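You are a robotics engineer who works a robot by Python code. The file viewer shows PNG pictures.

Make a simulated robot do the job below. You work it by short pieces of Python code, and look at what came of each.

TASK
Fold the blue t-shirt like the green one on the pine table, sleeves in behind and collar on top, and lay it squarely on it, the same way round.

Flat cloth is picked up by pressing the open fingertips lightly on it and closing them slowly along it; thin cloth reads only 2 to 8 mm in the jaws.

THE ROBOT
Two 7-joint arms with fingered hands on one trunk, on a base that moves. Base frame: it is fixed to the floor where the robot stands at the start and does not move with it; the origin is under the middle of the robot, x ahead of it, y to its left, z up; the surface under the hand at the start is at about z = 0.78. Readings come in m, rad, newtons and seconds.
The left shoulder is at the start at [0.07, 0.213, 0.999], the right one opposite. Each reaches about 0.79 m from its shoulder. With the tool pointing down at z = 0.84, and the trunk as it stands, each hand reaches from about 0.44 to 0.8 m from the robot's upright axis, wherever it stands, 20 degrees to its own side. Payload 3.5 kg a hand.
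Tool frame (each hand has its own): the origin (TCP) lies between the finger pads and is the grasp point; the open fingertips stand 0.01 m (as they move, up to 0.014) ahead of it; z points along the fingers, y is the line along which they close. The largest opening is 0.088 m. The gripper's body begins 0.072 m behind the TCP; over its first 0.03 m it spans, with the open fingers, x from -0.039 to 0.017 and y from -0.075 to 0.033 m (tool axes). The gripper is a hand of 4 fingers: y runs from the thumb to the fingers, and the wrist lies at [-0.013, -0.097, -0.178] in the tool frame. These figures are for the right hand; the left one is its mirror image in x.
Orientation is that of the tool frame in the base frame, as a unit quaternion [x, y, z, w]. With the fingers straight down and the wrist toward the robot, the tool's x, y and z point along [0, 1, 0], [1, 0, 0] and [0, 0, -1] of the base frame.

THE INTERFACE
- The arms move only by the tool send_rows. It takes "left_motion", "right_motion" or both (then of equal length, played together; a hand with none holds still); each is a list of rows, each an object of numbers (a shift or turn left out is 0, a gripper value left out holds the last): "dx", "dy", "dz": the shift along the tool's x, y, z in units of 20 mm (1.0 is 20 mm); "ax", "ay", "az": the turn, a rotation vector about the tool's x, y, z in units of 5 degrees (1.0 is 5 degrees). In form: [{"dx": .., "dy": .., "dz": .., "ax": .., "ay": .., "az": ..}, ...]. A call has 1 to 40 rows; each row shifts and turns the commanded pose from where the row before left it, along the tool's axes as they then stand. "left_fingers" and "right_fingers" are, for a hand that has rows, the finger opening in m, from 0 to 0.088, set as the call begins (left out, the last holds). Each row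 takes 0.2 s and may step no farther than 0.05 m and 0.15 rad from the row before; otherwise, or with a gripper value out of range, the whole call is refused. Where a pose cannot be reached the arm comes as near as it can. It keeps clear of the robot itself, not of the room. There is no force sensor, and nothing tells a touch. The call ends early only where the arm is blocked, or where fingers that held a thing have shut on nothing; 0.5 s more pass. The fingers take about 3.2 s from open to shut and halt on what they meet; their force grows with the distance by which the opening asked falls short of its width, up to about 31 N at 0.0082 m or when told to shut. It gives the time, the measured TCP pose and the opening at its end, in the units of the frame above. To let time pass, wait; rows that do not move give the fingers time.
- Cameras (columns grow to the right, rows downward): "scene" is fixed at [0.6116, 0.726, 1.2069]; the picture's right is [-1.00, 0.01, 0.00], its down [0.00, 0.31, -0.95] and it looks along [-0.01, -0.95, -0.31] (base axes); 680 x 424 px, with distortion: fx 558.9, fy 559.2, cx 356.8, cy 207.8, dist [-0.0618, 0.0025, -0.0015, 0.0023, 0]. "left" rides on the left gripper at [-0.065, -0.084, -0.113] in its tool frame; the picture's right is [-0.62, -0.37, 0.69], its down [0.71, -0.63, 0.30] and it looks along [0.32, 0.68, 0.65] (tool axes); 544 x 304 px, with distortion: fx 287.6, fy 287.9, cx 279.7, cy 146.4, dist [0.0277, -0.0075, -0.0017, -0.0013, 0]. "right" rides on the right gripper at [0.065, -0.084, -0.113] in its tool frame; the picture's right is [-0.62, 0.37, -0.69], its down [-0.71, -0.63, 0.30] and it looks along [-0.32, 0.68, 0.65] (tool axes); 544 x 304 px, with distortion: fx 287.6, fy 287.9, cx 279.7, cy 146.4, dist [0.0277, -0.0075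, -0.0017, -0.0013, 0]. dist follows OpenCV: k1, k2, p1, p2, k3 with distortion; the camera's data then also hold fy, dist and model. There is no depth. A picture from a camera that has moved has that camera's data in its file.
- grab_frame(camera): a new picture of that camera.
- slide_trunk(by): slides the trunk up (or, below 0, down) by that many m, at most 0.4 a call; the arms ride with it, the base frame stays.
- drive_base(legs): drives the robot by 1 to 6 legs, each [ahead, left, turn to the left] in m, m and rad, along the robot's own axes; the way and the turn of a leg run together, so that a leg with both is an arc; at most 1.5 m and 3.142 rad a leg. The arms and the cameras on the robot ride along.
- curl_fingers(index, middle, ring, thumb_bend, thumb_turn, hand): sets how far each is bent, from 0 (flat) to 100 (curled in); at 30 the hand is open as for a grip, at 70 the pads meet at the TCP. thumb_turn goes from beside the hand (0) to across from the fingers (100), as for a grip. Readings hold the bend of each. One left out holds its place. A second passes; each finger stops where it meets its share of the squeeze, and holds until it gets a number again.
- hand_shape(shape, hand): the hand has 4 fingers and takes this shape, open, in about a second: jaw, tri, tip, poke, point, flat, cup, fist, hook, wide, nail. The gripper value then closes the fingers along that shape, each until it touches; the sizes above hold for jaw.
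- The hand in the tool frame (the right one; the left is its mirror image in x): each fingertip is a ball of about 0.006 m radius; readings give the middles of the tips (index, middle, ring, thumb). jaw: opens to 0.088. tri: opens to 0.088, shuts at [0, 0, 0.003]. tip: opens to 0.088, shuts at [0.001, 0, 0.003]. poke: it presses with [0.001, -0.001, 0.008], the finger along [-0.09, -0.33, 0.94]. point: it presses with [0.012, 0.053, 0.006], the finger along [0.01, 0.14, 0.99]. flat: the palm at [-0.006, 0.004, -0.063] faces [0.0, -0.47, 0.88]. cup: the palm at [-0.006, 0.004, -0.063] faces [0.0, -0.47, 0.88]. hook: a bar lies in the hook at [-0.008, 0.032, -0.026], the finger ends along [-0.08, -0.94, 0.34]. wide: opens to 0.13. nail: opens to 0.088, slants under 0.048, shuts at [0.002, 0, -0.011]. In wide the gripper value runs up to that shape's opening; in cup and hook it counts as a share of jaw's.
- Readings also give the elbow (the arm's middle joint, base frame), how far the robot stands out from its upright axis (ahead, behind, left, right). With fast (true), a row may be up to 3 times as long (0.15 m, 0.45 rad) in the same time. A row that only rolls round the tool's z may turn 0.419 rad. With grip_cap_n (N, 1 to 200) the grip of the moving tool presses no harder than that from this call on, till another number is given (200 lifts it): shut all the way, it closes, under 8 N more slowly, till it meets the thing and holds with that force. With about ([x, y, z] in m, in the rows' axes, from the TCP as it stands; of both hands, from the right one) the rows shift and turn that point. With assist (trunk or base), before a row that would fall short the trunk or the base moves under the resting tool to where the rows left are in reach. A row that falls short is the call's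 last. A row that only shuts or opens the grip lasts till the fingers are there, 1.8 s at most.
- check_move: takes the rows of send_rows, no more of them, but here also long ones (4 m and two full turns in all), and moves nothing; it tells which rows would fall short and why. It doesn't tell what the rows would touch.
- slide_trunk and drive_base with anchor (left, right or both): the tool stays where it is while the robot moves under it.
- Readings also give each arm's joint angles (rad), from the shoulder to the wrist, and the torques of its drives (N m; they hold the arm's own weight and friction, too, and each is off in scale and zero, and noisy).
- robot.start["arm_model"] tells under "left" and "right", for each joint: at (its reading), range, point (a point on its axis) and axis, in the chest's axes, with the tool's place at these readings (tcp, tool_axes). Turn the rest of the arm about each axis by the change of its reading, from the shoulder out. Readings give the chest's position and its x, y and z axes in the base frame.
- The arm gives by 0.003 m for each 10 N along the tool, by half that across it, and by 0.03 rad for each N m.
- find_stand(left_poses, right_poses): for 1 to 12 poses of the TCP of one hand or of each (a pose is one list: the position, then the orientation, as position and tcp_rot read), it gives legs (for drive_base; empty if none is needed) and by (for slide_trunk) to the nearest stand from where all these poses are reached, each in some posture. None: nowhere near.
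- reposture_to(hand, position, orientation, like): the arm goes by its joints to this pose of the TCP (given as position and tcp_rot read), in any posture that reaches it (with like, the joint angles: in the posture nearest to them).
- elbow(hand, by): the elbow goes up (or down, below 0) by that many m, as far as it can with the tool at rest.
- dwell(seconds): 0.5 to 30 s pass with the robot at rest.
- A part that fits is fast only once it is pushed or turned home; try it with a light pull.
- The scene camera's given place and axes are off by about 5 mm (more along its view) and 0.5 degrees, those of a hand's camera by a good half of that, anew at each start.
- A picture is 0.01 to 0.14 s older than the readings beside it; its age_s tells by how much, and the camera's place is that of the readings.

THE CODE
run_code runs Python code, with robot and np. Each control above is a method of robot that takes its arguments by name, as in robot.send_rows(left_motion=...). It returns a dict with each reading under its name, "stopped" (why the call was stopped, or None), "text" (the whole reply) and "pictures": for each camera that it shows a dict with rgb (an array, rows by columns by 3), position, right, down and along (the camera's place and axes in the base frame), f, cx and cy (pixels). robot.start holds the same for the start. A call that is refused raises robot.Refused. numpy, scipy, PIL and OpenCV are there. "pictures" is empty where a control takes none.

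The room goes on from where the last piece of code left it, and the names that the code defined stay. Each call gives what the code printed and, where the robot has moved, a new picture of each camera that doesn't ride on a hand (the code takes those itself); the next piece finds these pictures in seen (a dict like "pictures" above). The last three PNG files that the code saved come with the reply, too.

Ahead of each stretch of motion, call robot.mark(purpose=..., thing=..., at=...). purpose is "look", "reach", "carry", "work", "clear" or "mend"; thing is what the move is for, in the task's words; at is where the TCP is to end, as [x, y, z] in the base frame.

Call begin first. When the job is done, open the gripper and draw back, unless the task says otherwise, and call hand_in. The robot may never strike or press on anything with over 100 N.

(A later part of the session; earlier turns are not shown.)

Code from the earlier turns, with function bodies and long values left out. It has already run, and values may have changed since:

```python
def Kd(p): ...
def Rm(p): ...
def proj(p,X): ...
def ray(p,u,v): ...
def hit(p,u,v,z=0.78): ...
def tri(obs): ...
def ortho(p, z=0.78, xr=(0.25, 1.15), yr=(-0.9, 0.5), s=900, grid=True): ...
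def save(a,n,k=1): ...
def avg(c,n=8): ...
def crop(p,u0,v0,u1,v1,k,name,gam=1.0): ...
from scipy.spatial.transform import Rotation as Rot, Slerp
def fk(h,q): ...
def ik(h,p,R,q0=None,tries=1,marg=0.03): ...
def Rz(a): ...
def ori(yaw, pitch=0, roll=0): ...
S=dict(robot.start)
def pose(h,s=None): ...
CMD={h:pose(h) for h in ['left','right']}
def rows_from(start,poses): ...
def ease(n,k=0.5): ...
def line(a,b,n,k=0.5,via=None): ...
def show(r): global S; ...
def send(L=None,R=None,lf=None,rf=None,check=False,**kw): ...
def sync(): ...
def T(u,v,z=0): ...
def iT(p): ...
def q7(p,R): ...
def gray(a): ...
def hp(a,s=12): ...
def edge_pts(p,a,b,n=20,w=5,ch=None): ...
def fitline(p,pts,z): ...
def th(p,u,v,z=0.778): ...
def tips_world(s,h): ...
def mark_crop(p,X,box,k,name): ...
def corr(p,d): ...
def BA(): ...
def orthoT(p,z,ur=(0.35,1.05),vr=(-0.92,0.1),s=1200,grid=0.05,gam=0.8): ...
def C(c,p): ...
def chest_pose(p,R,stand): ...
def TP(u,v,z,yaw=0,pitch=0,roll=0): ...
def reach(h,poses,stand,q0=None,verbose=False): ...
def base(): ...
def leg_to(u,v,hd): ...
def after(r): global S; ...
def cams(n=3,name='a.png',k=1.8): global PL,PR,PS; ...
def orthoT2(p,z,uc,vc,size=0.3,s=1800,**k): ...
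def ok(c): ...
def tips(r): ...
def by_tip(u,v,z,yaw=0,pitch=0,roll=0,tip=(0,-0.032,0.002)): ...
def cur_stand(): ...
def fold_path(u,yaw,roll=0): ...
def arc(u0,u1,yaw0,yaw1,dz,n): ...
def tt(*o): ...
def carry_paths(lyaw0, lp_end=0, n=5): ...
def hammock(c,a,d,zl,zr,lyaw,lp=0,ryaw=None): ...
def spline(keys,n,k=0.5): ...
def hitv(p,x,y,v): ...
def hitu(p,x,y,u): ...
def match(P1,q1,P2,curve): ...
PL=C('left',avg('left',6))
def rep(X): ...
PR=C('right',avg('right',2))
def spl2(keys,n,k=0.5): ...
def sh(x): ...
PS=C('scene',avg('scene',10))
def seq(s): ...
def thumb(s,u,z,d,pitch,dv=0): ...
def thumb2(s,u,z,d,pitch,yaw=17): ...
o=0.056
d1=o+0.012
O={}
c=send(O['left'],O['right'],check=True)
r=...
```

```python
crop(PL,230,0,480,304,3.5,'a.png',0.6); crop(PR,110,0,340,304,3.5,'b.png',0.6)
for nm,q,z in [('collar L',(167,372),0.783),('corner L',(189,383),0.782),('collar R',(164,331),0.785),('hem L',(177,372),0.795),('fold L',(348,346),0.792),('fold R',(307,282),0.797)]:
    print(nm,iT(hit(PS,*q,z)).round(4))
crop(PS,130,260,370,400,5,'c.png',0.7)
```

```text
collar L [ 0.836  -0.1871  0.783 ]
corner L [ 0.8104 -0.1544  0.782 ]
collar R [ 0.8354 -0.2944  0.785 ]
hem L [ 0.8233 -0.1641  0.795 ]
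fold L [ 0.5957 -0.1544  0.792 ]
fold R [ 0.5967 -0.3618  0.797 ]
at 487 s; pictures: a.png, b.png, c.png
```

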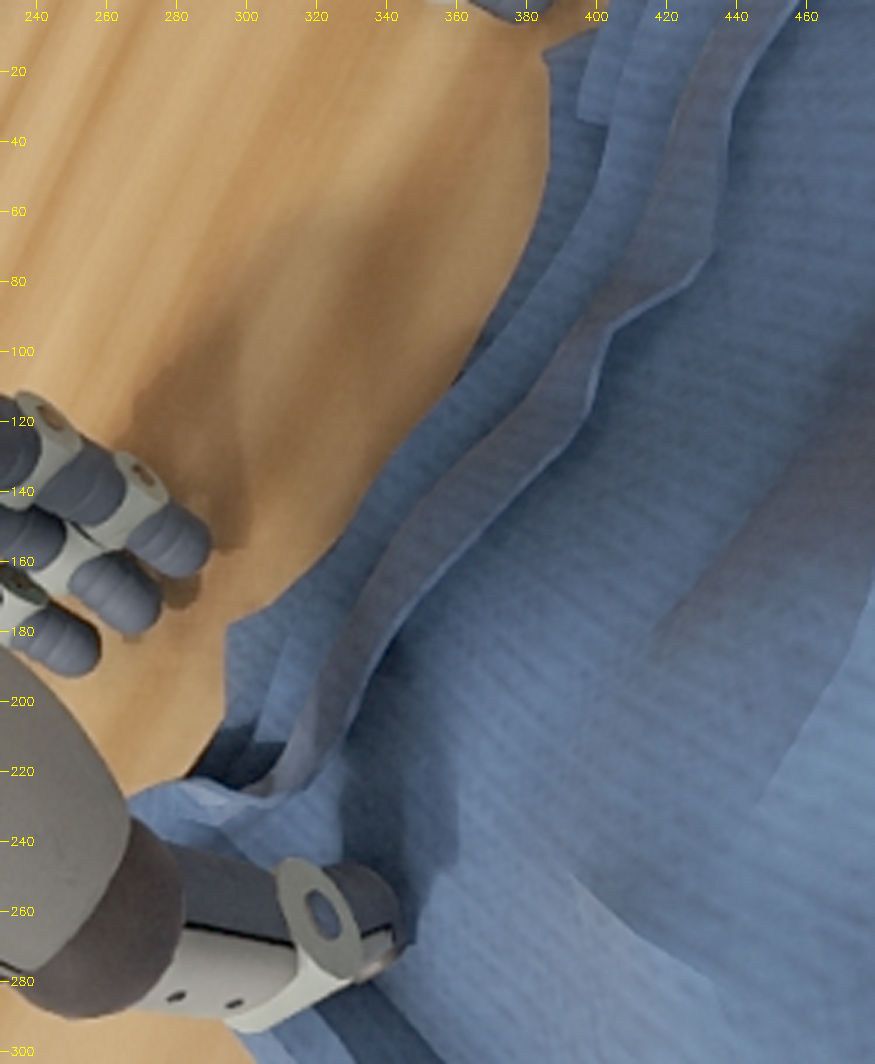

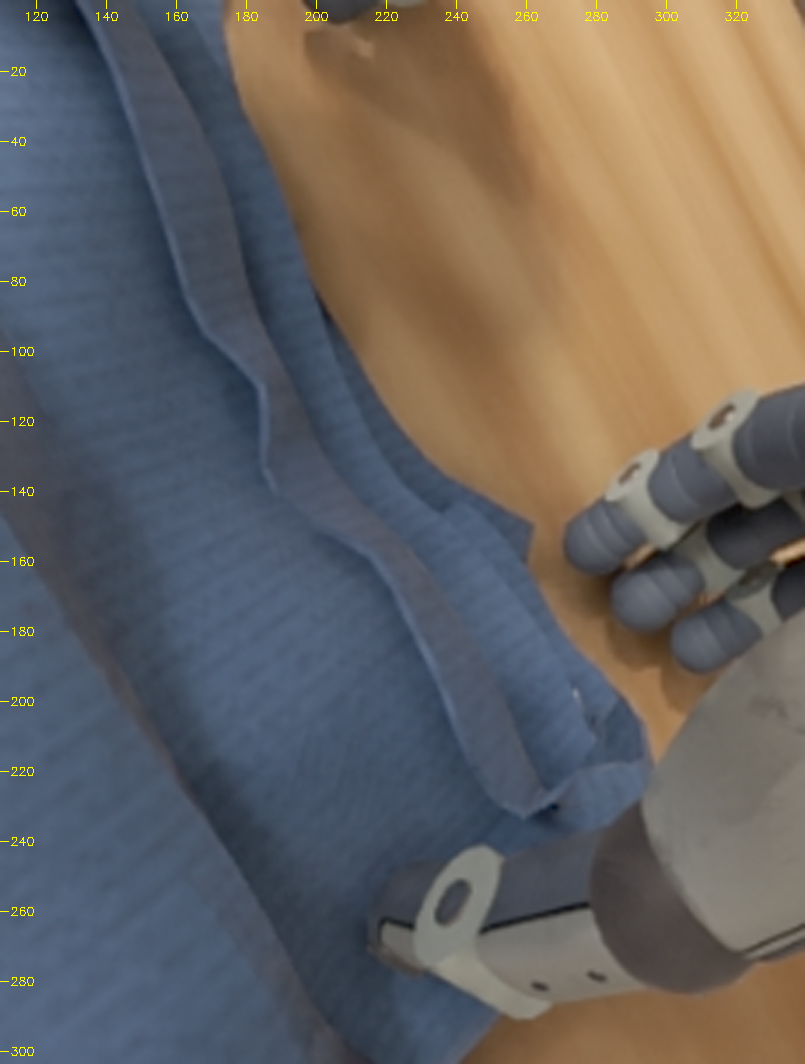

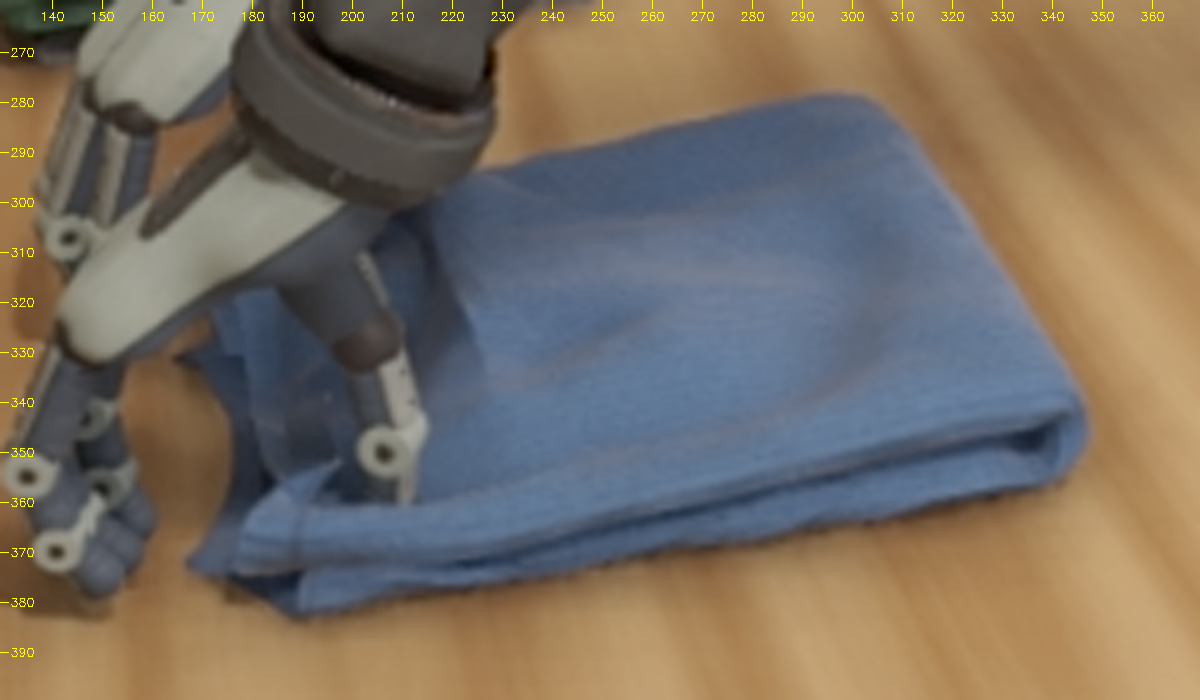

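```python
Pp={};Cl={}
for s,h,z in ((1,'left',0.792),(-1,'right',0.7975)):
    Pp[h]=[thumb2(s,0.7775,z+0.001,d1,-7.5),thumb2(s,0.7775,z,d1,-8.5)]
    seq=[]
    for i in range(11):
        d=max(0.014,d1-0.0055*(i+1.4))
        dz=np.interp(d,[0.013,0.018,0.024,0.035,0.07],[0.002,0.004,0.0065,0.0098,0.010])
        seq.append(thumb2(s,0.7775,z,d,-np.degrees(np.arcsin(dz/d))))
    Cl[h]=seq
l4=TP(0.782,-0.186,0.835,-17,0); r4=TP(0.782,-0.331,0.839,17,0)
La=line(Cl['left'][-1],l4,5); Ra=line(Cl['right'][-1],r4,5)
c=send(Pp['left']+Cl['left']+La,Pp['right']+Cl['right']+Ra,check=True); print(c['text'][:300])
if ok(c):
    r=send(Pp['left'],Pp['right']); tips(r)
    for h in CMD: print(h,[iT(t).round(4).tolist() for t in tips_world(S,h)])
    cams(3,'a.png')
    crop(PS,130,290,250,400,8,'b.png',0.7)
```

```text
every row is in reach
left fingertips at the last pose, as now bent (base frame): [[0.833, 0.08, 0.833], [0.833, 0.094, 0.833], [0.832, 0.108, 0.835], [0.764, 0.082, 0.834]]
right fingertips at the last pose, as now bent (base frame): [[0.872, -0.028, 0.837], [0.88, -0.04, 0.837], [0.889, -0.05, 0.8
t 487.8 stopped None base [0.3047, -0.1522, 0.339] chest z 1.2746 out [0.65, 0.26, 0.27, 0.34]
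left [0.8285 0.0859 0.7906] err mm [-0.1  0.1  0.7] rot err [-0.1 -0.2  0. ] w 0.0544 q [1.482, -0.129, 0.321, 1.007, 0.195, 0.033, -0.323] tq [14.9, -0.77, 1.19, -2.69, -0.07, 0.17, -0.05]
right [ 0.8716 -0.0345  0.7961] err mm [0.4 0.5 0.7] rot err [ 0.  -0.2 -0. ] w 0.0573 q [1.066, 0.288, 1.593, 0.99, 0.66, 0.452, -1.443] tq [15.27, -0.39, 4.45, 1.39, -0.44, 0.09, 0.03]
left tips z tool [0.0027, 0.0031, 0.0014, 0.0025] y [0.0339, 0.0342, 0.034, -0.0349] bend [45.0, 45.0, 44.0, 46.0, 99.0]
right tips z tool [0.0031, 0.0028, -0.0005, 0.0026] y [0.0338, 0.0335, 0.0348, -0.0349] bend [45.0, 45.0, 44.0, 43.0, 99.0]
left [[0.8402, -0.2089, 0.7831], [0.8443, -0.1961, 0.7826], [0.8487, -0.1819, 0.7843], [0.7766, -0.1842, 0.7932]]
right [[0.8406, -0.3073, 0.7881], [0.8447, -0.3215, 0.7885], [0.8505, -0.3346, 0.7916], [0.7773, -0.3324, 0.7986]]
at 488 s; pictures: scene, a.png, b.png
```

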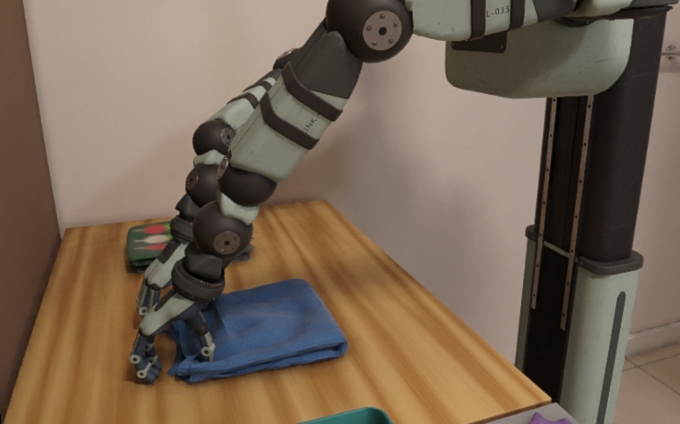

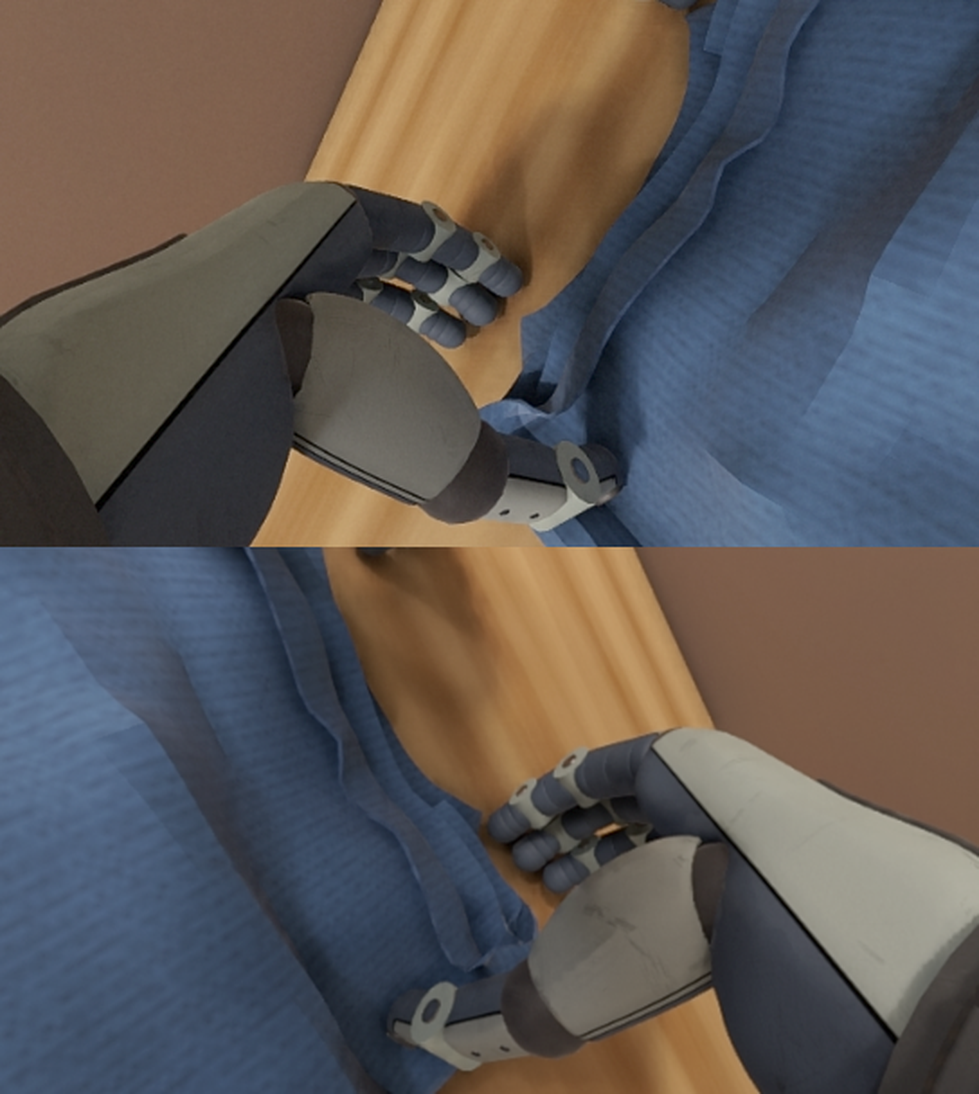

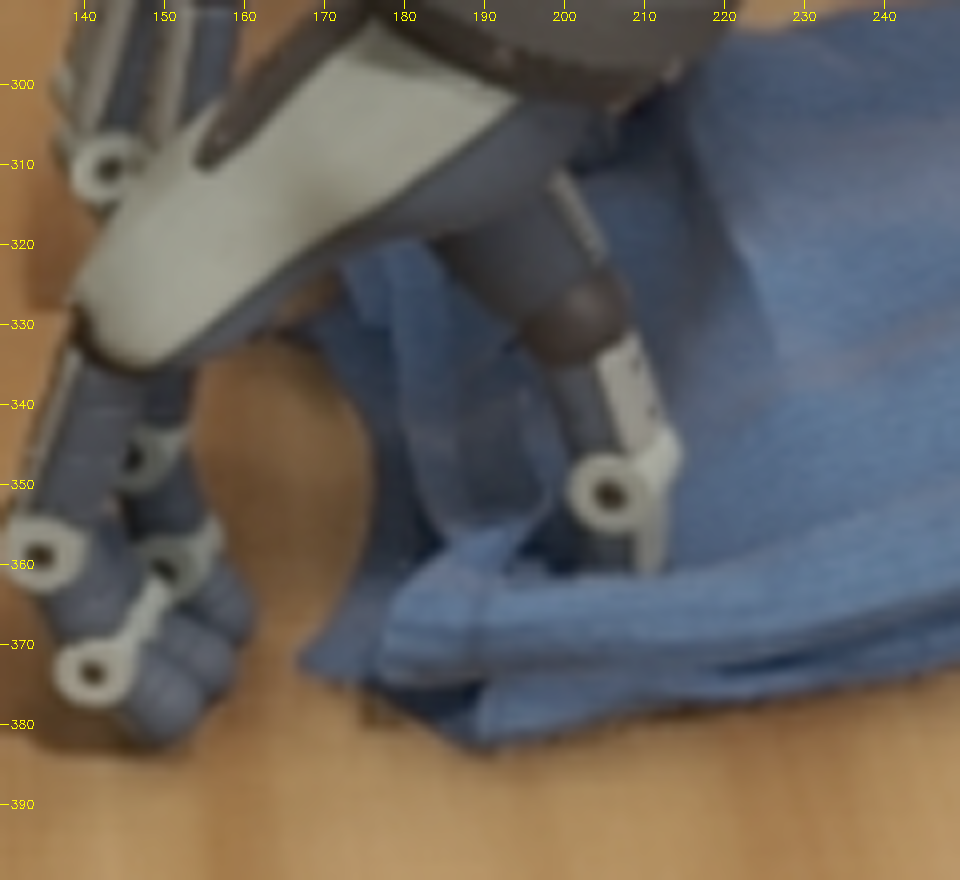

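```python
Cl={}
for s,h,z in ((1,'left',0.7902),(-1,'right',0.7955)):
    seq=[]
    for i in range(11):
        d=max(0.014,d1-0.0055*(i+1.2))
        dz=np.interp(d,[0.013,0.018,0.024,0.035,0.07],[0.002,0.004,0.0065,0.0098,0.010])
        seq.append(thumb2(s,0.7775,z,d,-np.degrees(np.arcsin(dz/d))))
    Cl[h]=seq+[seq[-1]]
r=send(Cl['left'],Cl['right'],lf=0.0,rf=0.0); tips(r)
for h in CMD: print(h,[iT(t).round(4).tolist() for t in tips_world(S,h)])
cams(3,'c.png')
robot.mark(purpose='carry',thing='folded blue t-shirt onto the green one',at=T(0.70,-0.565,0.84).round(3).tolist())
La=line(CMD['left'],l4,5); Ra=line(CMD['right'],r4,5)
r=send(La,Ra); tips(r)
cams(4,'a.png')
crop(PS,130,260,370,400,5,'b.png',0.7)
```

```text
t 490.6 stopped None base [0.3047, -0.1522, 0.339] chest z 1.2747 out [0.61, 0.26, 0.27, 0.36]
left [0.8023 0.084  0.7932] err mm [ 0.3 -0.6  1.2] rot err [-0.   0.1  0. ] w 0.0 q [1.541, -0.11, 0.326, 1.159, 0.206, 0.094, -0.304] tq [13.26, -0.16, 0.79, -2.35, 0.22, -0.03, -0.11]
right [ 0.8489 -0.0506  0.7987] err mm [-0.8  0.2  1.4] rot err [ 0.1 -0.  -0.2] w 0.0 q [1.04, 0.367, 1.628, 1.145, 0.714, 0.525, -1.4] tq [13.24, 0.52, 4.42, 1.55, -0.28, 0.23, -0.02]
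left tips z tool [0.006, 0.004, 0.0001, 0.0027] y [0.0058, 0.0028, -0.0009, -0.0148] bend [66.0, 70.0, 72.0, 67.0, 100.0]
right tips z tool [0.0043, 0.0052, -0.0007, 0.004] y [0.0044, 0.0035, -0.0011, -0.0104] bend [68.0, 70.0, 72.0, 70.0, 100.0]
left [[0.7874, -0.1943, 0.7863], [0.7896, -0.1782, 0.7888], [0.7909, -0.1637, 0.7932], [0.7702, -0.1831, 0.7931]]
right [[0.7859, -0.3239, 0.7937], [0.7886, -0.3364, 0.793], [0.7897, -0.3523, 0.7996], [0.7731, -0.3319, 0.7965]]
t 493.5 stopped None base [0.3047, -0.1522, 0.339] chest z 1.2734 out [0.59, 0.26, 0.27, 0.41]
left [0.799  0.0835 0.8352] err mm [-0.4 -0.8  0.2] rot err [-0.1 -0.2 -0.1] w 0.0 q [1.689, -0.058, 0.333, 1.459, 0.152, 0.401, -0.293] tq [14.25, 0.76, 1.03, -2.74, 0.05, 0.3, -0.08]
right [ 0.8472 -0.0529  0.8398] err mm [-0.3 -0.4  0.8] rot err [0.2 0.1 0.2] w 0.0 q [1.038, 0.534, 1.621, 1.466, 0.572, 0.667, -1.398] tq [14.13, 0.76, 5.76, 1.75, -0.52, 0.36, -0.05]
left tips z tool [0.0044, 0.0042, -0.0002, 0.0028] y [0.004, 0.0008, -0.002, -0.0116] bend [69.0, 71.0, 72.0, 67.0, 100.0]
right tips z tool [0.0042, 0.0049, -0.0007, 0.0046] y [0.0036, 0.0032, -0.0011, -0.0098] bend [67.0, 70.0, 72.0, 70.0, 100.0]
at 494 s; pictures: scene, c.png, a.png, b.png
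```

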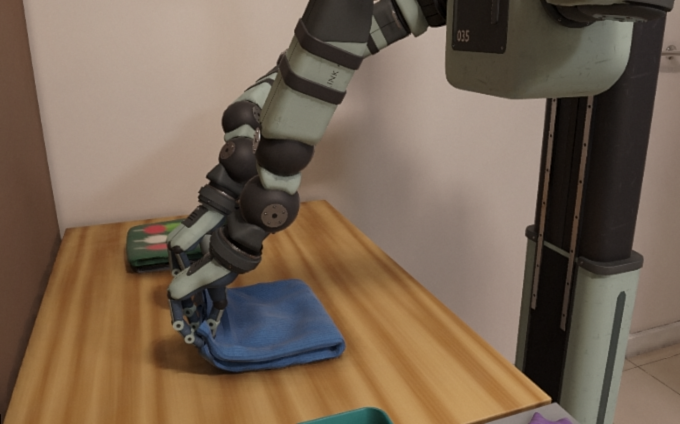

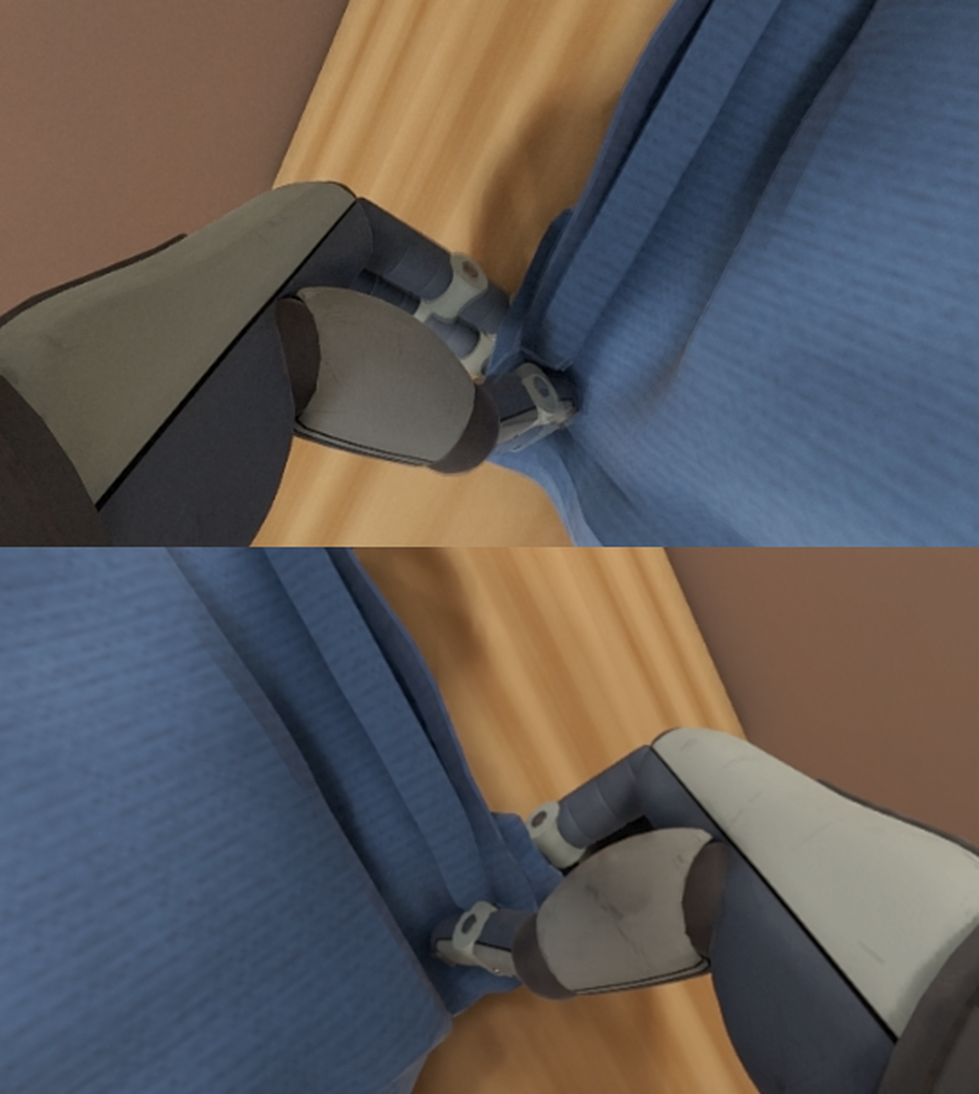

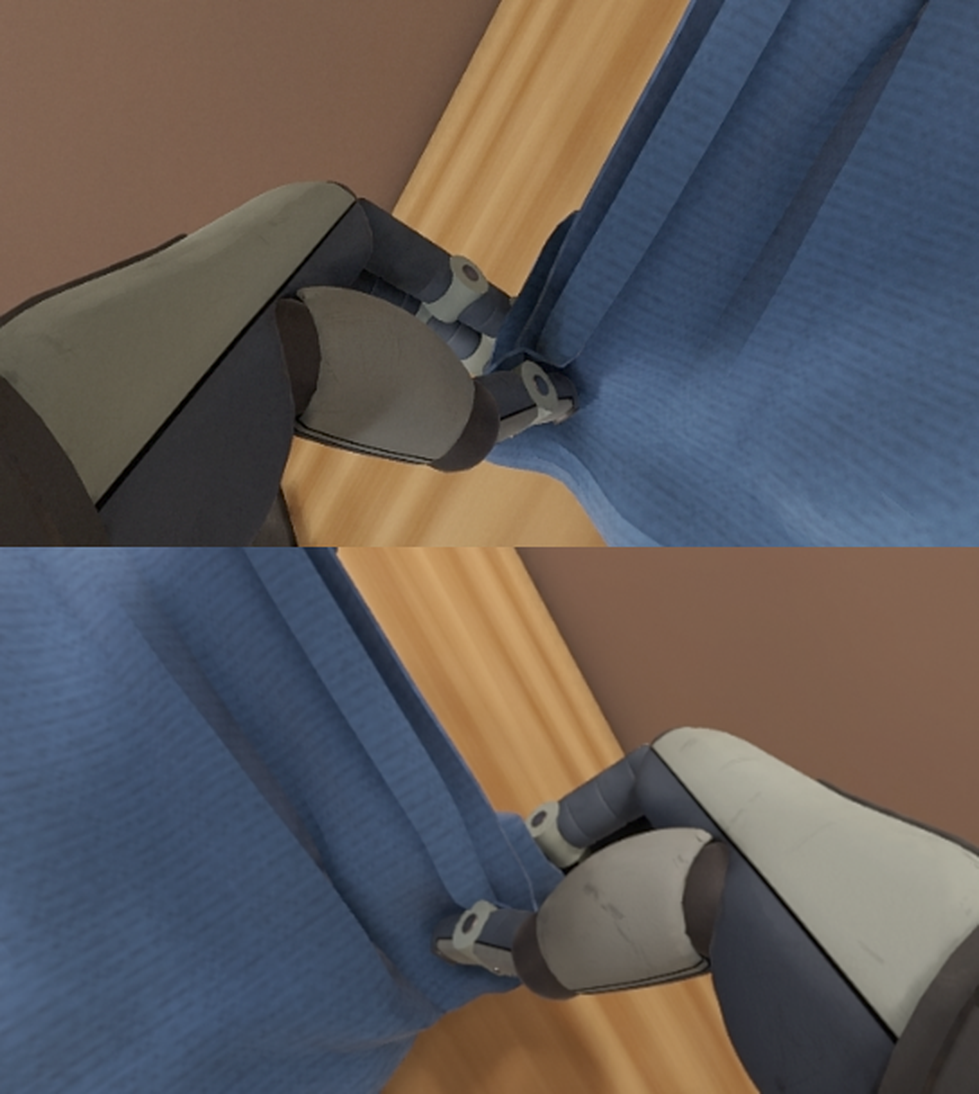

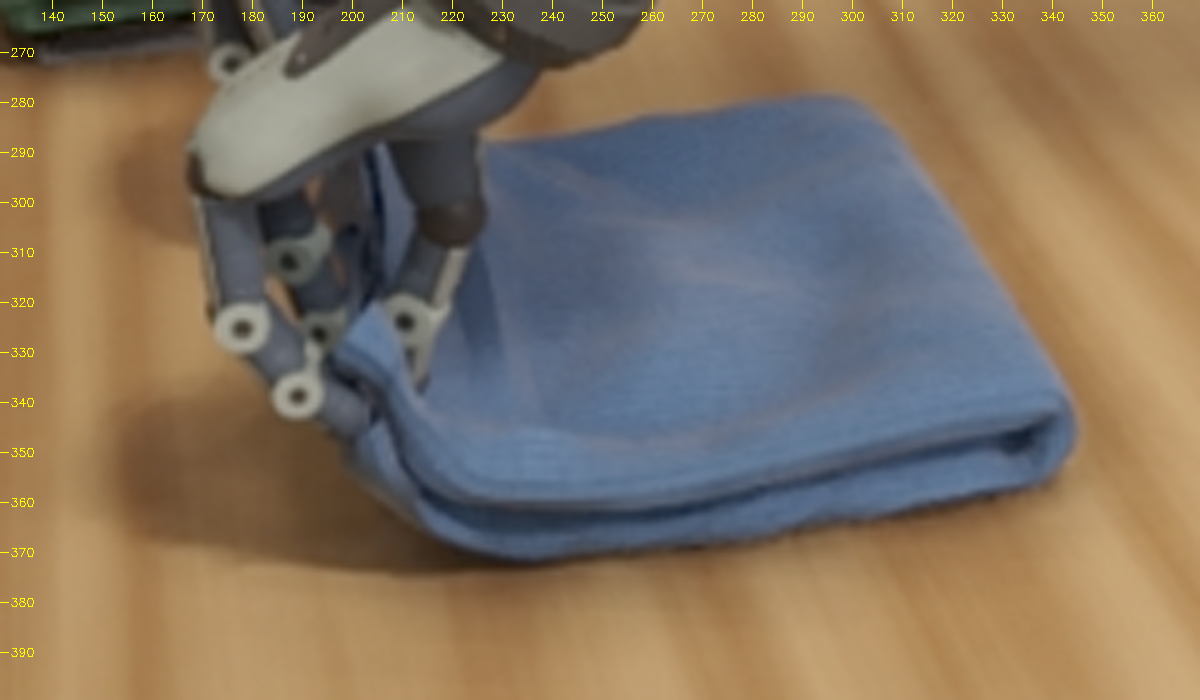

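```python
def lay(s,yl,yr,pp=(28,28,25,20,18,18,18)):
    v=-0.637+s*0.0725; y=yl if s>0 else yr
    ks=[(0.895,1.04),(0.895,1.005),(0.85,0.965),(0.78,0.90),(0.72,0.85),(0.70,0.83),(0.665,0.83)]
    return [TP(u,v,z,y,p) for (u,z),p in zip(ks,pp)]
for hd in (-22,-27,-32):
  for cz in (1.274,1.21):
    for yl,yr in ((-17,17),(-28,8)):
        st=(0.258,-0.25,hd,cz)
        print(hd,cz,yl,yr,reach('left',lay(1,yl,yr),st),reach('right',lay(-1,yl,yr),st))
```

```text
-22 1.274 -17 17 [0, 0, 0, 0, 0, 0, 0] [0, 7, 0, 0, 0, 0, 0]
-22 1.274 -28 8 [0, 0, 0, 0, 0, 0, 0] [0, 0, 0, 0, 0, 0, 0]
-22 1.21 -17 17 [0, 0, 0, 0, 0, 0, 0] [0, 0, 0, 0, 0, 0, 0]
-22 1.21 -28 8 [0, 0, 0, 0, 0, 0, 0] [0, 0, 0, 0, 0, 0, 0]
-27 1.274 -17 17 [0, 0, 0, 0, 0, 0, 0] [14, 21, 1, 0, 0, 0, 0]
-27 1.274 -28 8 [0, 0, 0, 0, 0, 0, 0] [0, 6, 0, 0, 0, 0, 0]
-27 1.21 -17 17 [0, 0, 0, 0, 0, 0, 0] [6, 10, 0, 0, 0, 0, 0]
-27 1.21 -28 8 [0, 0, 0, 0, 0, 0, 0] [0, 0, 0, 0, 0, 0, 0]
-32 1.274 -17 17 [0, 0, 0, 0, 0, 0, 0] [29, 35, 15, 0, 0, 0, 0]
-32 1.274 -28 8 [0, 0, 0, 0, 0, 0, 0] [14, 21, 1, 0, 0, 0, 0]
-32 1.21 -17 17 [0, 0, 0, 0, 0, 0, 0] [21, 24, 2, 0, 0, 0, 0]
-32 1.21 -28 8 [0, 0, 0, 0, 0, 0, 0] [6, 10, 0, 22, 0, 0, 0]
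at 494 s; pictures: none, as the robot has not moved
```

```python
for st in [(0.255,-0.25,-20,1.24),(0.25,-0.25,-15,1.24)]:
    print(st)
    print(reach('left',lay(1,-24,12),st,verbose=True)); print(reach('right',lay(-1,-24,12),st,verbose=True))
ps=lambda L:[list(map(float,p))+list(map(float,Rot.from_matrix(R).as_quat())) for p,R in L]
print(robot.find_stand(left_poses=ps(lay(1,-24,12)),right_poses=ps(lay(-1,-24,12)))['text'][:500])
```

```text
(0.255, -0.25, -20, 1.24)
left [ 0.895 -0.564  1.04 ] 0.0 [ 1.82 -0.37  0.6   0.85  0.6   0.29 -0.13] elbow [0.33 0.09 0.05]
left [ 0.895 -0.564  1.005] 0.0 [ 1.72 -0.37  0.6   0.78  0.57  0.34 -0.18] elbow [0.34 0.09 0.02]
left [ 0.85  -0.564  0.965] 0.0 [ 1.69 -0.37  0.68  0.91  0.65  0.45 -0.15] elbow [0.34 0.09 0.01]
left [ 0.78  -0.564  0.9  ] 0.0 [ 1.55 -0.37  0.84  0.98  0.76  0.62 -0.19] elbow [ 0.33  0.09 -0.03]
left [ 0.72  -0.564  0.85 ] 0.0 [ 1.37 -0.37  0.96  0.99  0.8   0.82 -0.27] elbow [ 0.32  0.08 -0.07]
left [ 0.7   -0.564  0.83 ] 0.0 [ 1.28 -0.37  1.    0.98  0.76  0.91 -0.34] elbow [ 0.32  0.08 -0.09]
left [ 0.665 -0.564  0.83 ] 0.0 [ 1.23 -0.37  1.08  1.05  0.84  1.03 -0.33] elbow [ 0.31  0.08 -0.1 ]
[0, 0, 0, 0, 0, 0, 0]
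right [ 0.895 -0.71   1.04 ] 0.0 [ 1.46  0.52  1.57  0.68  0.36 -0.35 -1.76] elbow [ 0.34 -0.33 -0.03]
right [ 0.895 -0.71   1.005] 0.0 [ 1.39  0.47  1.56  0.6   0.3  -0.38 -1.78] elbow [ 0.34 -0.32 -0.05]
right [ 0.85  -0.71   0.965] 0.0 [ 1.31  0.66  1.57  0.91  0.28 -0.24 -1.78] elbow [ 0.31 -0.37 -0.06]
right [ 0.78 -0.71  0.9 ] 0.0 [ 1.2   0.83  1.54  1.17  0.22 -0.14 -1.79] elbow [ 0.27 -0.41 -0.08]
right [ 0.72 -0.71  0.85] 0.0 [ 1.08  0.95  1.5   1.31  0.11 -0.1  -1.83] elbow [ 0.24 -0.44 -0.09]
right [ 0.7  -0.71  0.83] 0.0 [ 1.02  0.98  1.49  1.32  0.05 -0.11 -1.85] elbow [ 0.23 -0.44 -0.1 ]
right [ 0.665 -0.71   0.83 ] 0.0 [ 0.98  1.08  1.48  1.45  0.   -0.08 -1.87] elbow [ 0.2  -0.46 -0.09]
[0, 0, 0, 0, 0, 0, 0]
(0.25, -0.25, -15, 1.24)
left [ 0.895 -0.564  1.04 ] 0.0 [ 1.6  -0.37  1.11  0.56  0.57  0.45 -0.78] elbow [ 0.33  0.08 -0.  ]
left [ 0.895 -0.564  1.005] 0.0 [ 1.48 -0.37  1.19  0.49  0.47  0.51 -0.95] elbow [ 0.33  0.08 -0.03]
left [ 0.85  -0.564  0.965] 0.0 [ 1.45 -0.32  1.2   0.71  0.53  0.66 -0.85] elbow [ 0.34  0.1  -0.04]
left [ 0.78  -0.564  0.9  ] 0.0 [ 1.34 -0.33  1.21  0.85  0.58  0.8  -0.78] elbow [ 0.33  0.09 -0.07]
left [ 0.72  -0.564  0.85 ] 0.0 [ 1.22 -0.36  1.17  0.9   0.58  0.92 -0.74] elbow [ 0.31  0.08 -0.1 ]
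left [ 0.7   -0.564  0.83 ] 0.0 [ 1.16 -0.37  1.16  0.9   0.52  0.97 -0.78] elbow [ 0.31  0.08 -0.12]
left [ 0.665 -0.564  0.83 ] 0.0 [ 1.13 -0.37  1.19  1.    0.57  1.09 -0.74] elbow [ 0.3   0.08 -0.12]
[0, 0, 0, 0, 0, 0, 0]
right [ 0.895 -0.71   1.04 ] 0.0 [ 1.42  0.69  1.65  0.83  0.39 -0.27 -1.79] elbow [ 0.31 -0.38 -0.03]
right [ 0.895 -0.71   1.005] 0.0 [ 1.35  0.65  1.65  0.76  0.33 -0.3  -1.81] elbow [ 0.31 -0.37 -0.05]
right [ 0.85  -0.71   0.965] 0.0 [ 1.26  0.81  1.65  1.02  0.29 -0.2  -1.8 ] elbow [ 0.28 -0.41 -0.06]
right [ 0.78 -0.71  0.9 ] 0.0 [ 1.13  0.97  1.62  1.24  0.22 -0.12 -1.8 ] elbow [ 0.24 -0.44 -0.08]
right [ 0.72 -0.71  0.85] 0.0 [ 0.99  1.07  1.58  1.37  0.09 -0.09 -1.83] elbow [ 0.21 -0.46 -0.09]
right [ 0.7  -0.71  0.83] 0.0 [ 0.93  1.09  1.56  1.38  0.02 -0.09 -1.85] elbow [ 0.2  -0.46 -0.1 ]
right [ 0.665 -0.71   0.83 ] 0.0 [ 0.89  1.19  1.55  1.5  -0.04 -0.07 -1.86] elbow [ 0.17 -0.48 -0.09]
[0, 0, 0, 0, 0, 0, 0]
legs: None
by: None
at 494 s; pictures: scene
```

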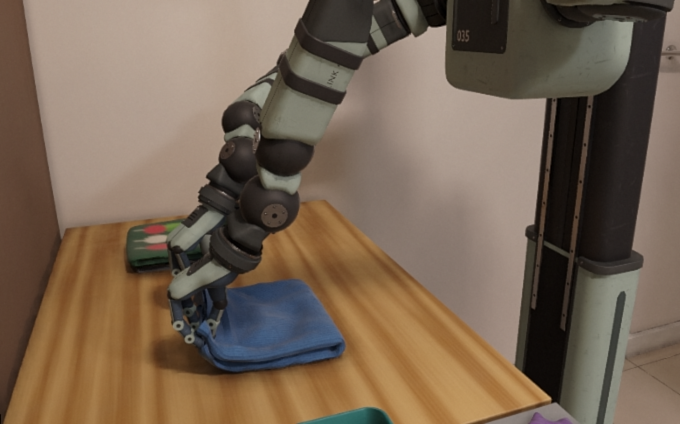

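```python
def virt(poses,st):
    cs=cur_stand()
    b0=T(cs[0],cs[1],0); b1=T(st[0],st[1],0)
    Rr=Rot.from_euler('z',cs[2]-st[2],degrees=True).as_matrix()
    return [(b0+Rr@(p-b1)+np.array([0,0,cs[3]-st[3]]),Rr@R) for p,R in poses]
def dense(a,keys,step=0.03):
    out=[]
    for b in keys:
        n=max(1,int(np.ceil(max(np.linalg.norm(b[0]-a[0])/step,np.linalg.norm(Rot.from_matrix(b[1]@a[1].T).as_rotvec())/0.13))))
        out+=line(a,b,n,0); a=b
    return out
hl=TP(0.79,-0.186,1.045,-18,15); hr=TP(0.79,-0.331,1.048,16,15)
for st in [(0.255,-0.25,-20,1.274),(0.255,-0.25,-24,1.274),(0.255,-0.25,-22,1.22)]:
  for yl,yr in ((-24,12),(-22,16)):
    Lk=[hl]+virt(lay(1,yl,yr),st); Rk=[hr]+virt(lay(-1,yl,yr),st)
    LL=[];RR=[];a=CMD['left'];b=CMD['right']
    for l_,r_,n in zip(Lk,Rk,(5,8,1,2,2,2,1,1)):
        LL+=line(a,l_,n,0);RR+=line(b,r_,n,0);a,b=l_,r_
    c=send(LL,RR,check=True); print(st,yl,yr,c['text'].split('left fingertips')[0][:600])
```

```text
(0.255, -0.25, -20, 1.274) -24 12 every row is in reach

(0.255, -0.25, -20, 1.274) -22 16 every row is in reach

(0.255, -0.25, -24, 1.274) -24 12 right hand would fall short: row 14 (row 14: the arm is stretched; short by 0.018 m and 0.0 rad; another posture of the arm reaches the last pose; with assist the robot looks for a place from which the rows are in reach)

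(0.255, -0.25, -24, 1.274) -22 16 right hand would fall short: row 13, 14 (row 13: the arm is stretched; short by 0.006 m and 0.017 rad; another posture of the arm reaches the last pose; with assist the robot looks for a place from which the rows are in reach)

(0.255, -0.25, -22, 1.22) -24 12 every row is in reach

(0.255, -0.25, -22, 1.22) -22 16 every row is in reach
at 494 s; pictures: scene
```

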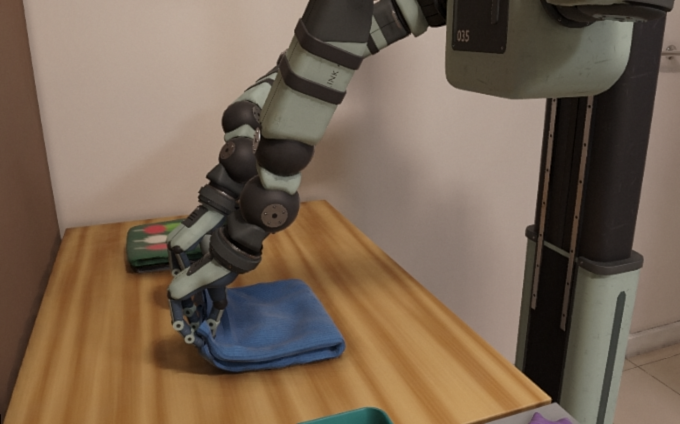

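```python
hl=TP(0.775,-0.186,1.04,-19,14); hr=TP(0.775,-0.331,1.044,16,14)
La=line(CMD['left'],hl,15,0.7,via=T(0.745,-0.186,0.945)); Ra=line(CMD['right'],hr,15,0.7,via=T(0.745,-0.331,0.949))
c=send(La,Ra,check=True); print(c['text'][:200])
if ok(c):
    r=send(La,Ra); tips(r)
    cams(4,'a.png')
    crop(PS,120,120,330,390,4,'b.png',0.7)
```

```text
every row is in reach
left fingertips at the last pose, as now bent (base frame): [[0.797, 0.077, 1.038], [0.793, 0.091, 1.037], [0.789, 0.106, 1.04], [0.782, 0.082, 1.035]]
right fingertips at the la
t 497.8 stopped None base [0.3047, -0.1522, 0.339] chest z 1.2743 out [0.58, 0.26, 0.29, 0.45]
left [0.7915 0.0817 1.0412] err mm [-1.3 -0.3  1.2] rot err [-0.1 -0.1 -0.2] w 0.0 q [2.274, 0.096, 0.435, 2.014, 0.188, 0.571, -0.267] tq [13.03, 1.37, 2.09, -2.46, -0.03, 0.45, -0.03]
right [ 0.8405 -0.0547  1.0443] err mm [-0.4  0.1  0.3] rot err [-0.1  0.1  0. ] w 0.0 q [1.297, 0.693, 1.854, 1.99, 1.077, 0.836, -0.922] tq [12.5, 0.95, 6.15, 1.1, -0.59, 0.45, -0.02]
left tips z tool [0.0044, 0.0049, -0.0002, 0.0028] y [0.004, 0.0023, -0.002, -0.0116] bend [68.0, 71.0, 72.0, 67.0, 100.0]
right tips z tool [0.0035, 0.0065, -0.0007, 0.0027] y [0.0055, 0.0029, -0.0011, -0.0096] bend [67.0, 69.0, 72.0, 70.0, 100.0]
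at 500 s; pictures: scene, a.png, b.png
```

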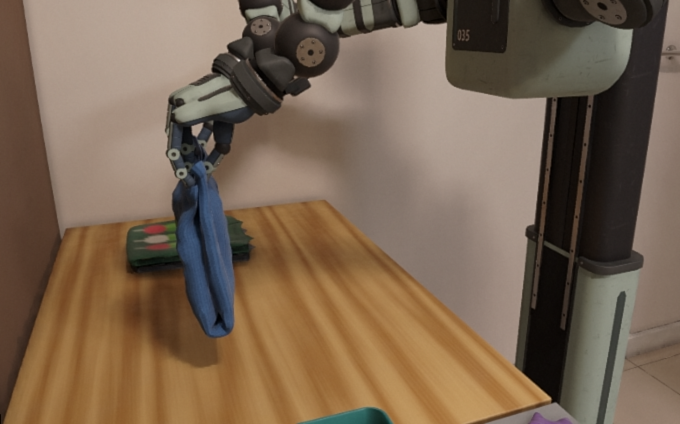

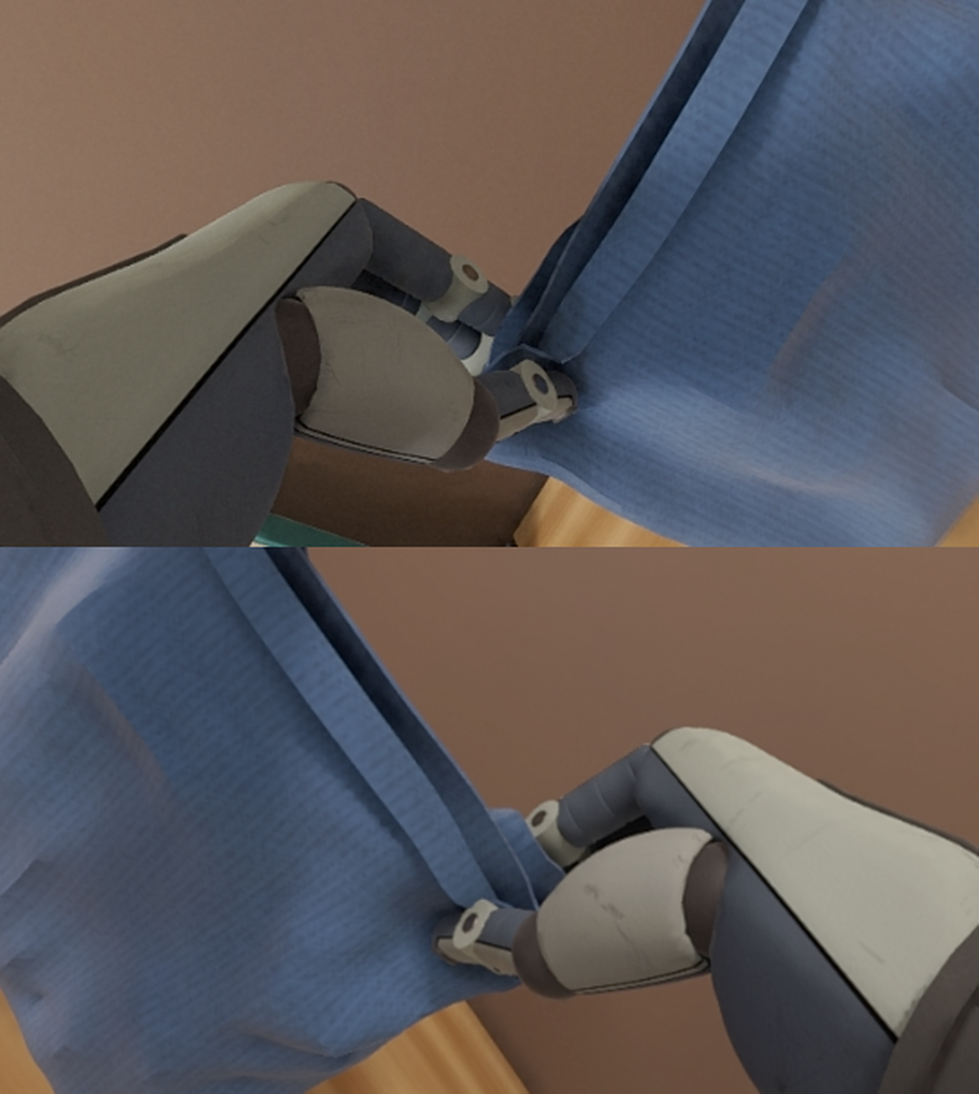

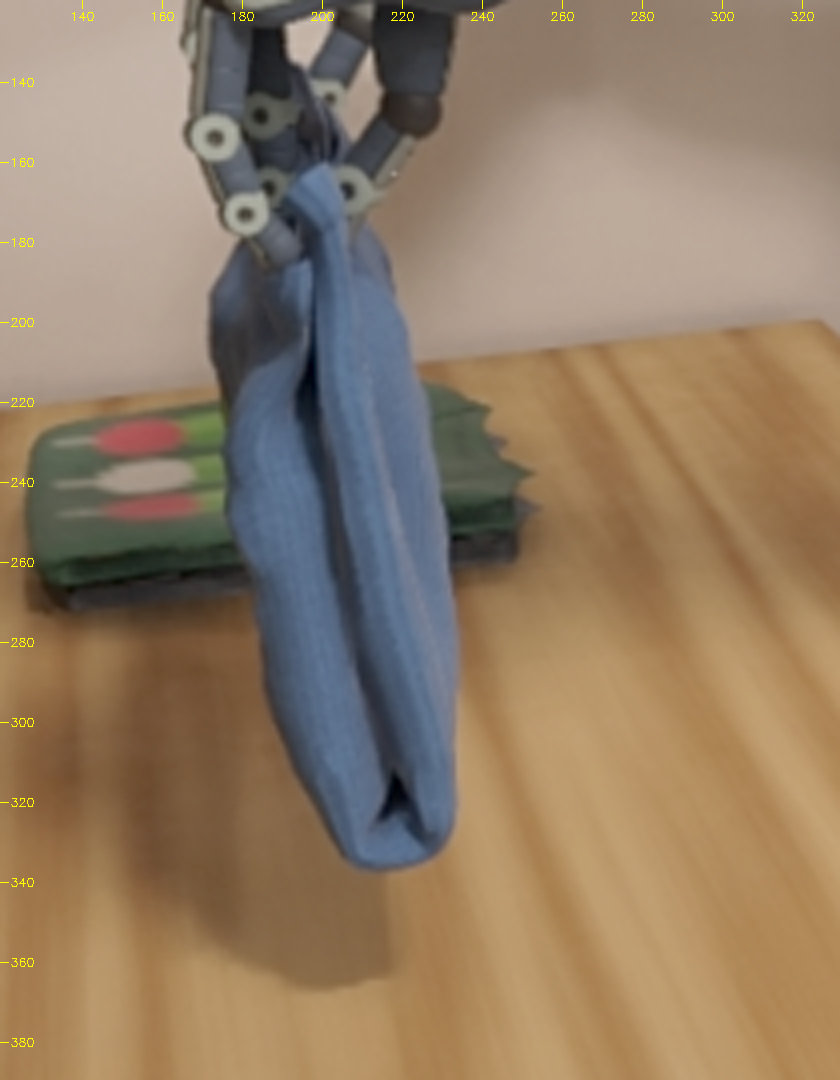

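```python
for z in (0.83,0.835,0.84,0.845,0.85): print(z,iT(hit(PS,217,336,z)).round(4))
print(leg_to(0.252,-0.246,-19.5),cur_stand())
```

```text
0.83 [ 0.7684 -0.1762  0.83  ]
0.835 [ 0.7691 -0.1675  0.835 ]
0.84 [ 0.7697 -0.1588  0.84  ]
0.845 [ 0.7704 -0.1501  0.845 ]
0.85 [ 0.771  -0.1415  0.85  ]
[0.015218515562470126, 0.0013557429378754792, -0.34074532925199436] (np.float64(0.2368450196039344), np.float64(-0.24476798542458927), np.float64(0.02326925493490961), 1.2743)
at 500 s; pictures: none, as the robot has not moved
```

```python
robot.mark(purpose='carry',thing='folded blue t-shirt onto the green one',at=T(0.70,-0.5645,0.835).round(3).tolist())
r=robot.drive_base(legs=[leg_to(0.252,-0.246,-19.5)]); after(r); print(r['stopped'])
for h in CMD: print(iT(CMD[h][0]).round(4))
cams(4,'a.png')
crop(PS,100,100,330,340,4,'b.png',0.7)
```

```text
t 501.2 stopped None base [0.3169, -0.1454, -0.009] chest z 1.2743 out [0.58, 0.26, 0.29, 0.45]
left [ 0.8564 -0.0921  1.0404] err mm [0. 0. 0.] rot err [0. 0. 0.] w 0.0 q [2.272, 0.094, 0.435, 2.014, 0.188, 0.572, -0.265] tq [12.22, 1.38, 1.79, -2.88, -0.24, 0.51, -0.1]
right [ 0.8563 -0.2367  1.0445] err mm [0. 0. 0.] rot err [0. 0. 0.] w 0.0 q [1.297, 0.695, 1.854, 1.99, 1.077, 0.836, -0.922] tq [13.17, 0.68, 5.83, 0.21, -0.54, 0.48, -0.05]
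base in table frame [ 0.251 -0.242  0.   ] -19.91566201561774
None
[ 0.7772 -0.3713  1.0404]
[ 0.7291 -0.5077  1.0445]
at 502 s; pictures: scene, a.png, b.png
```

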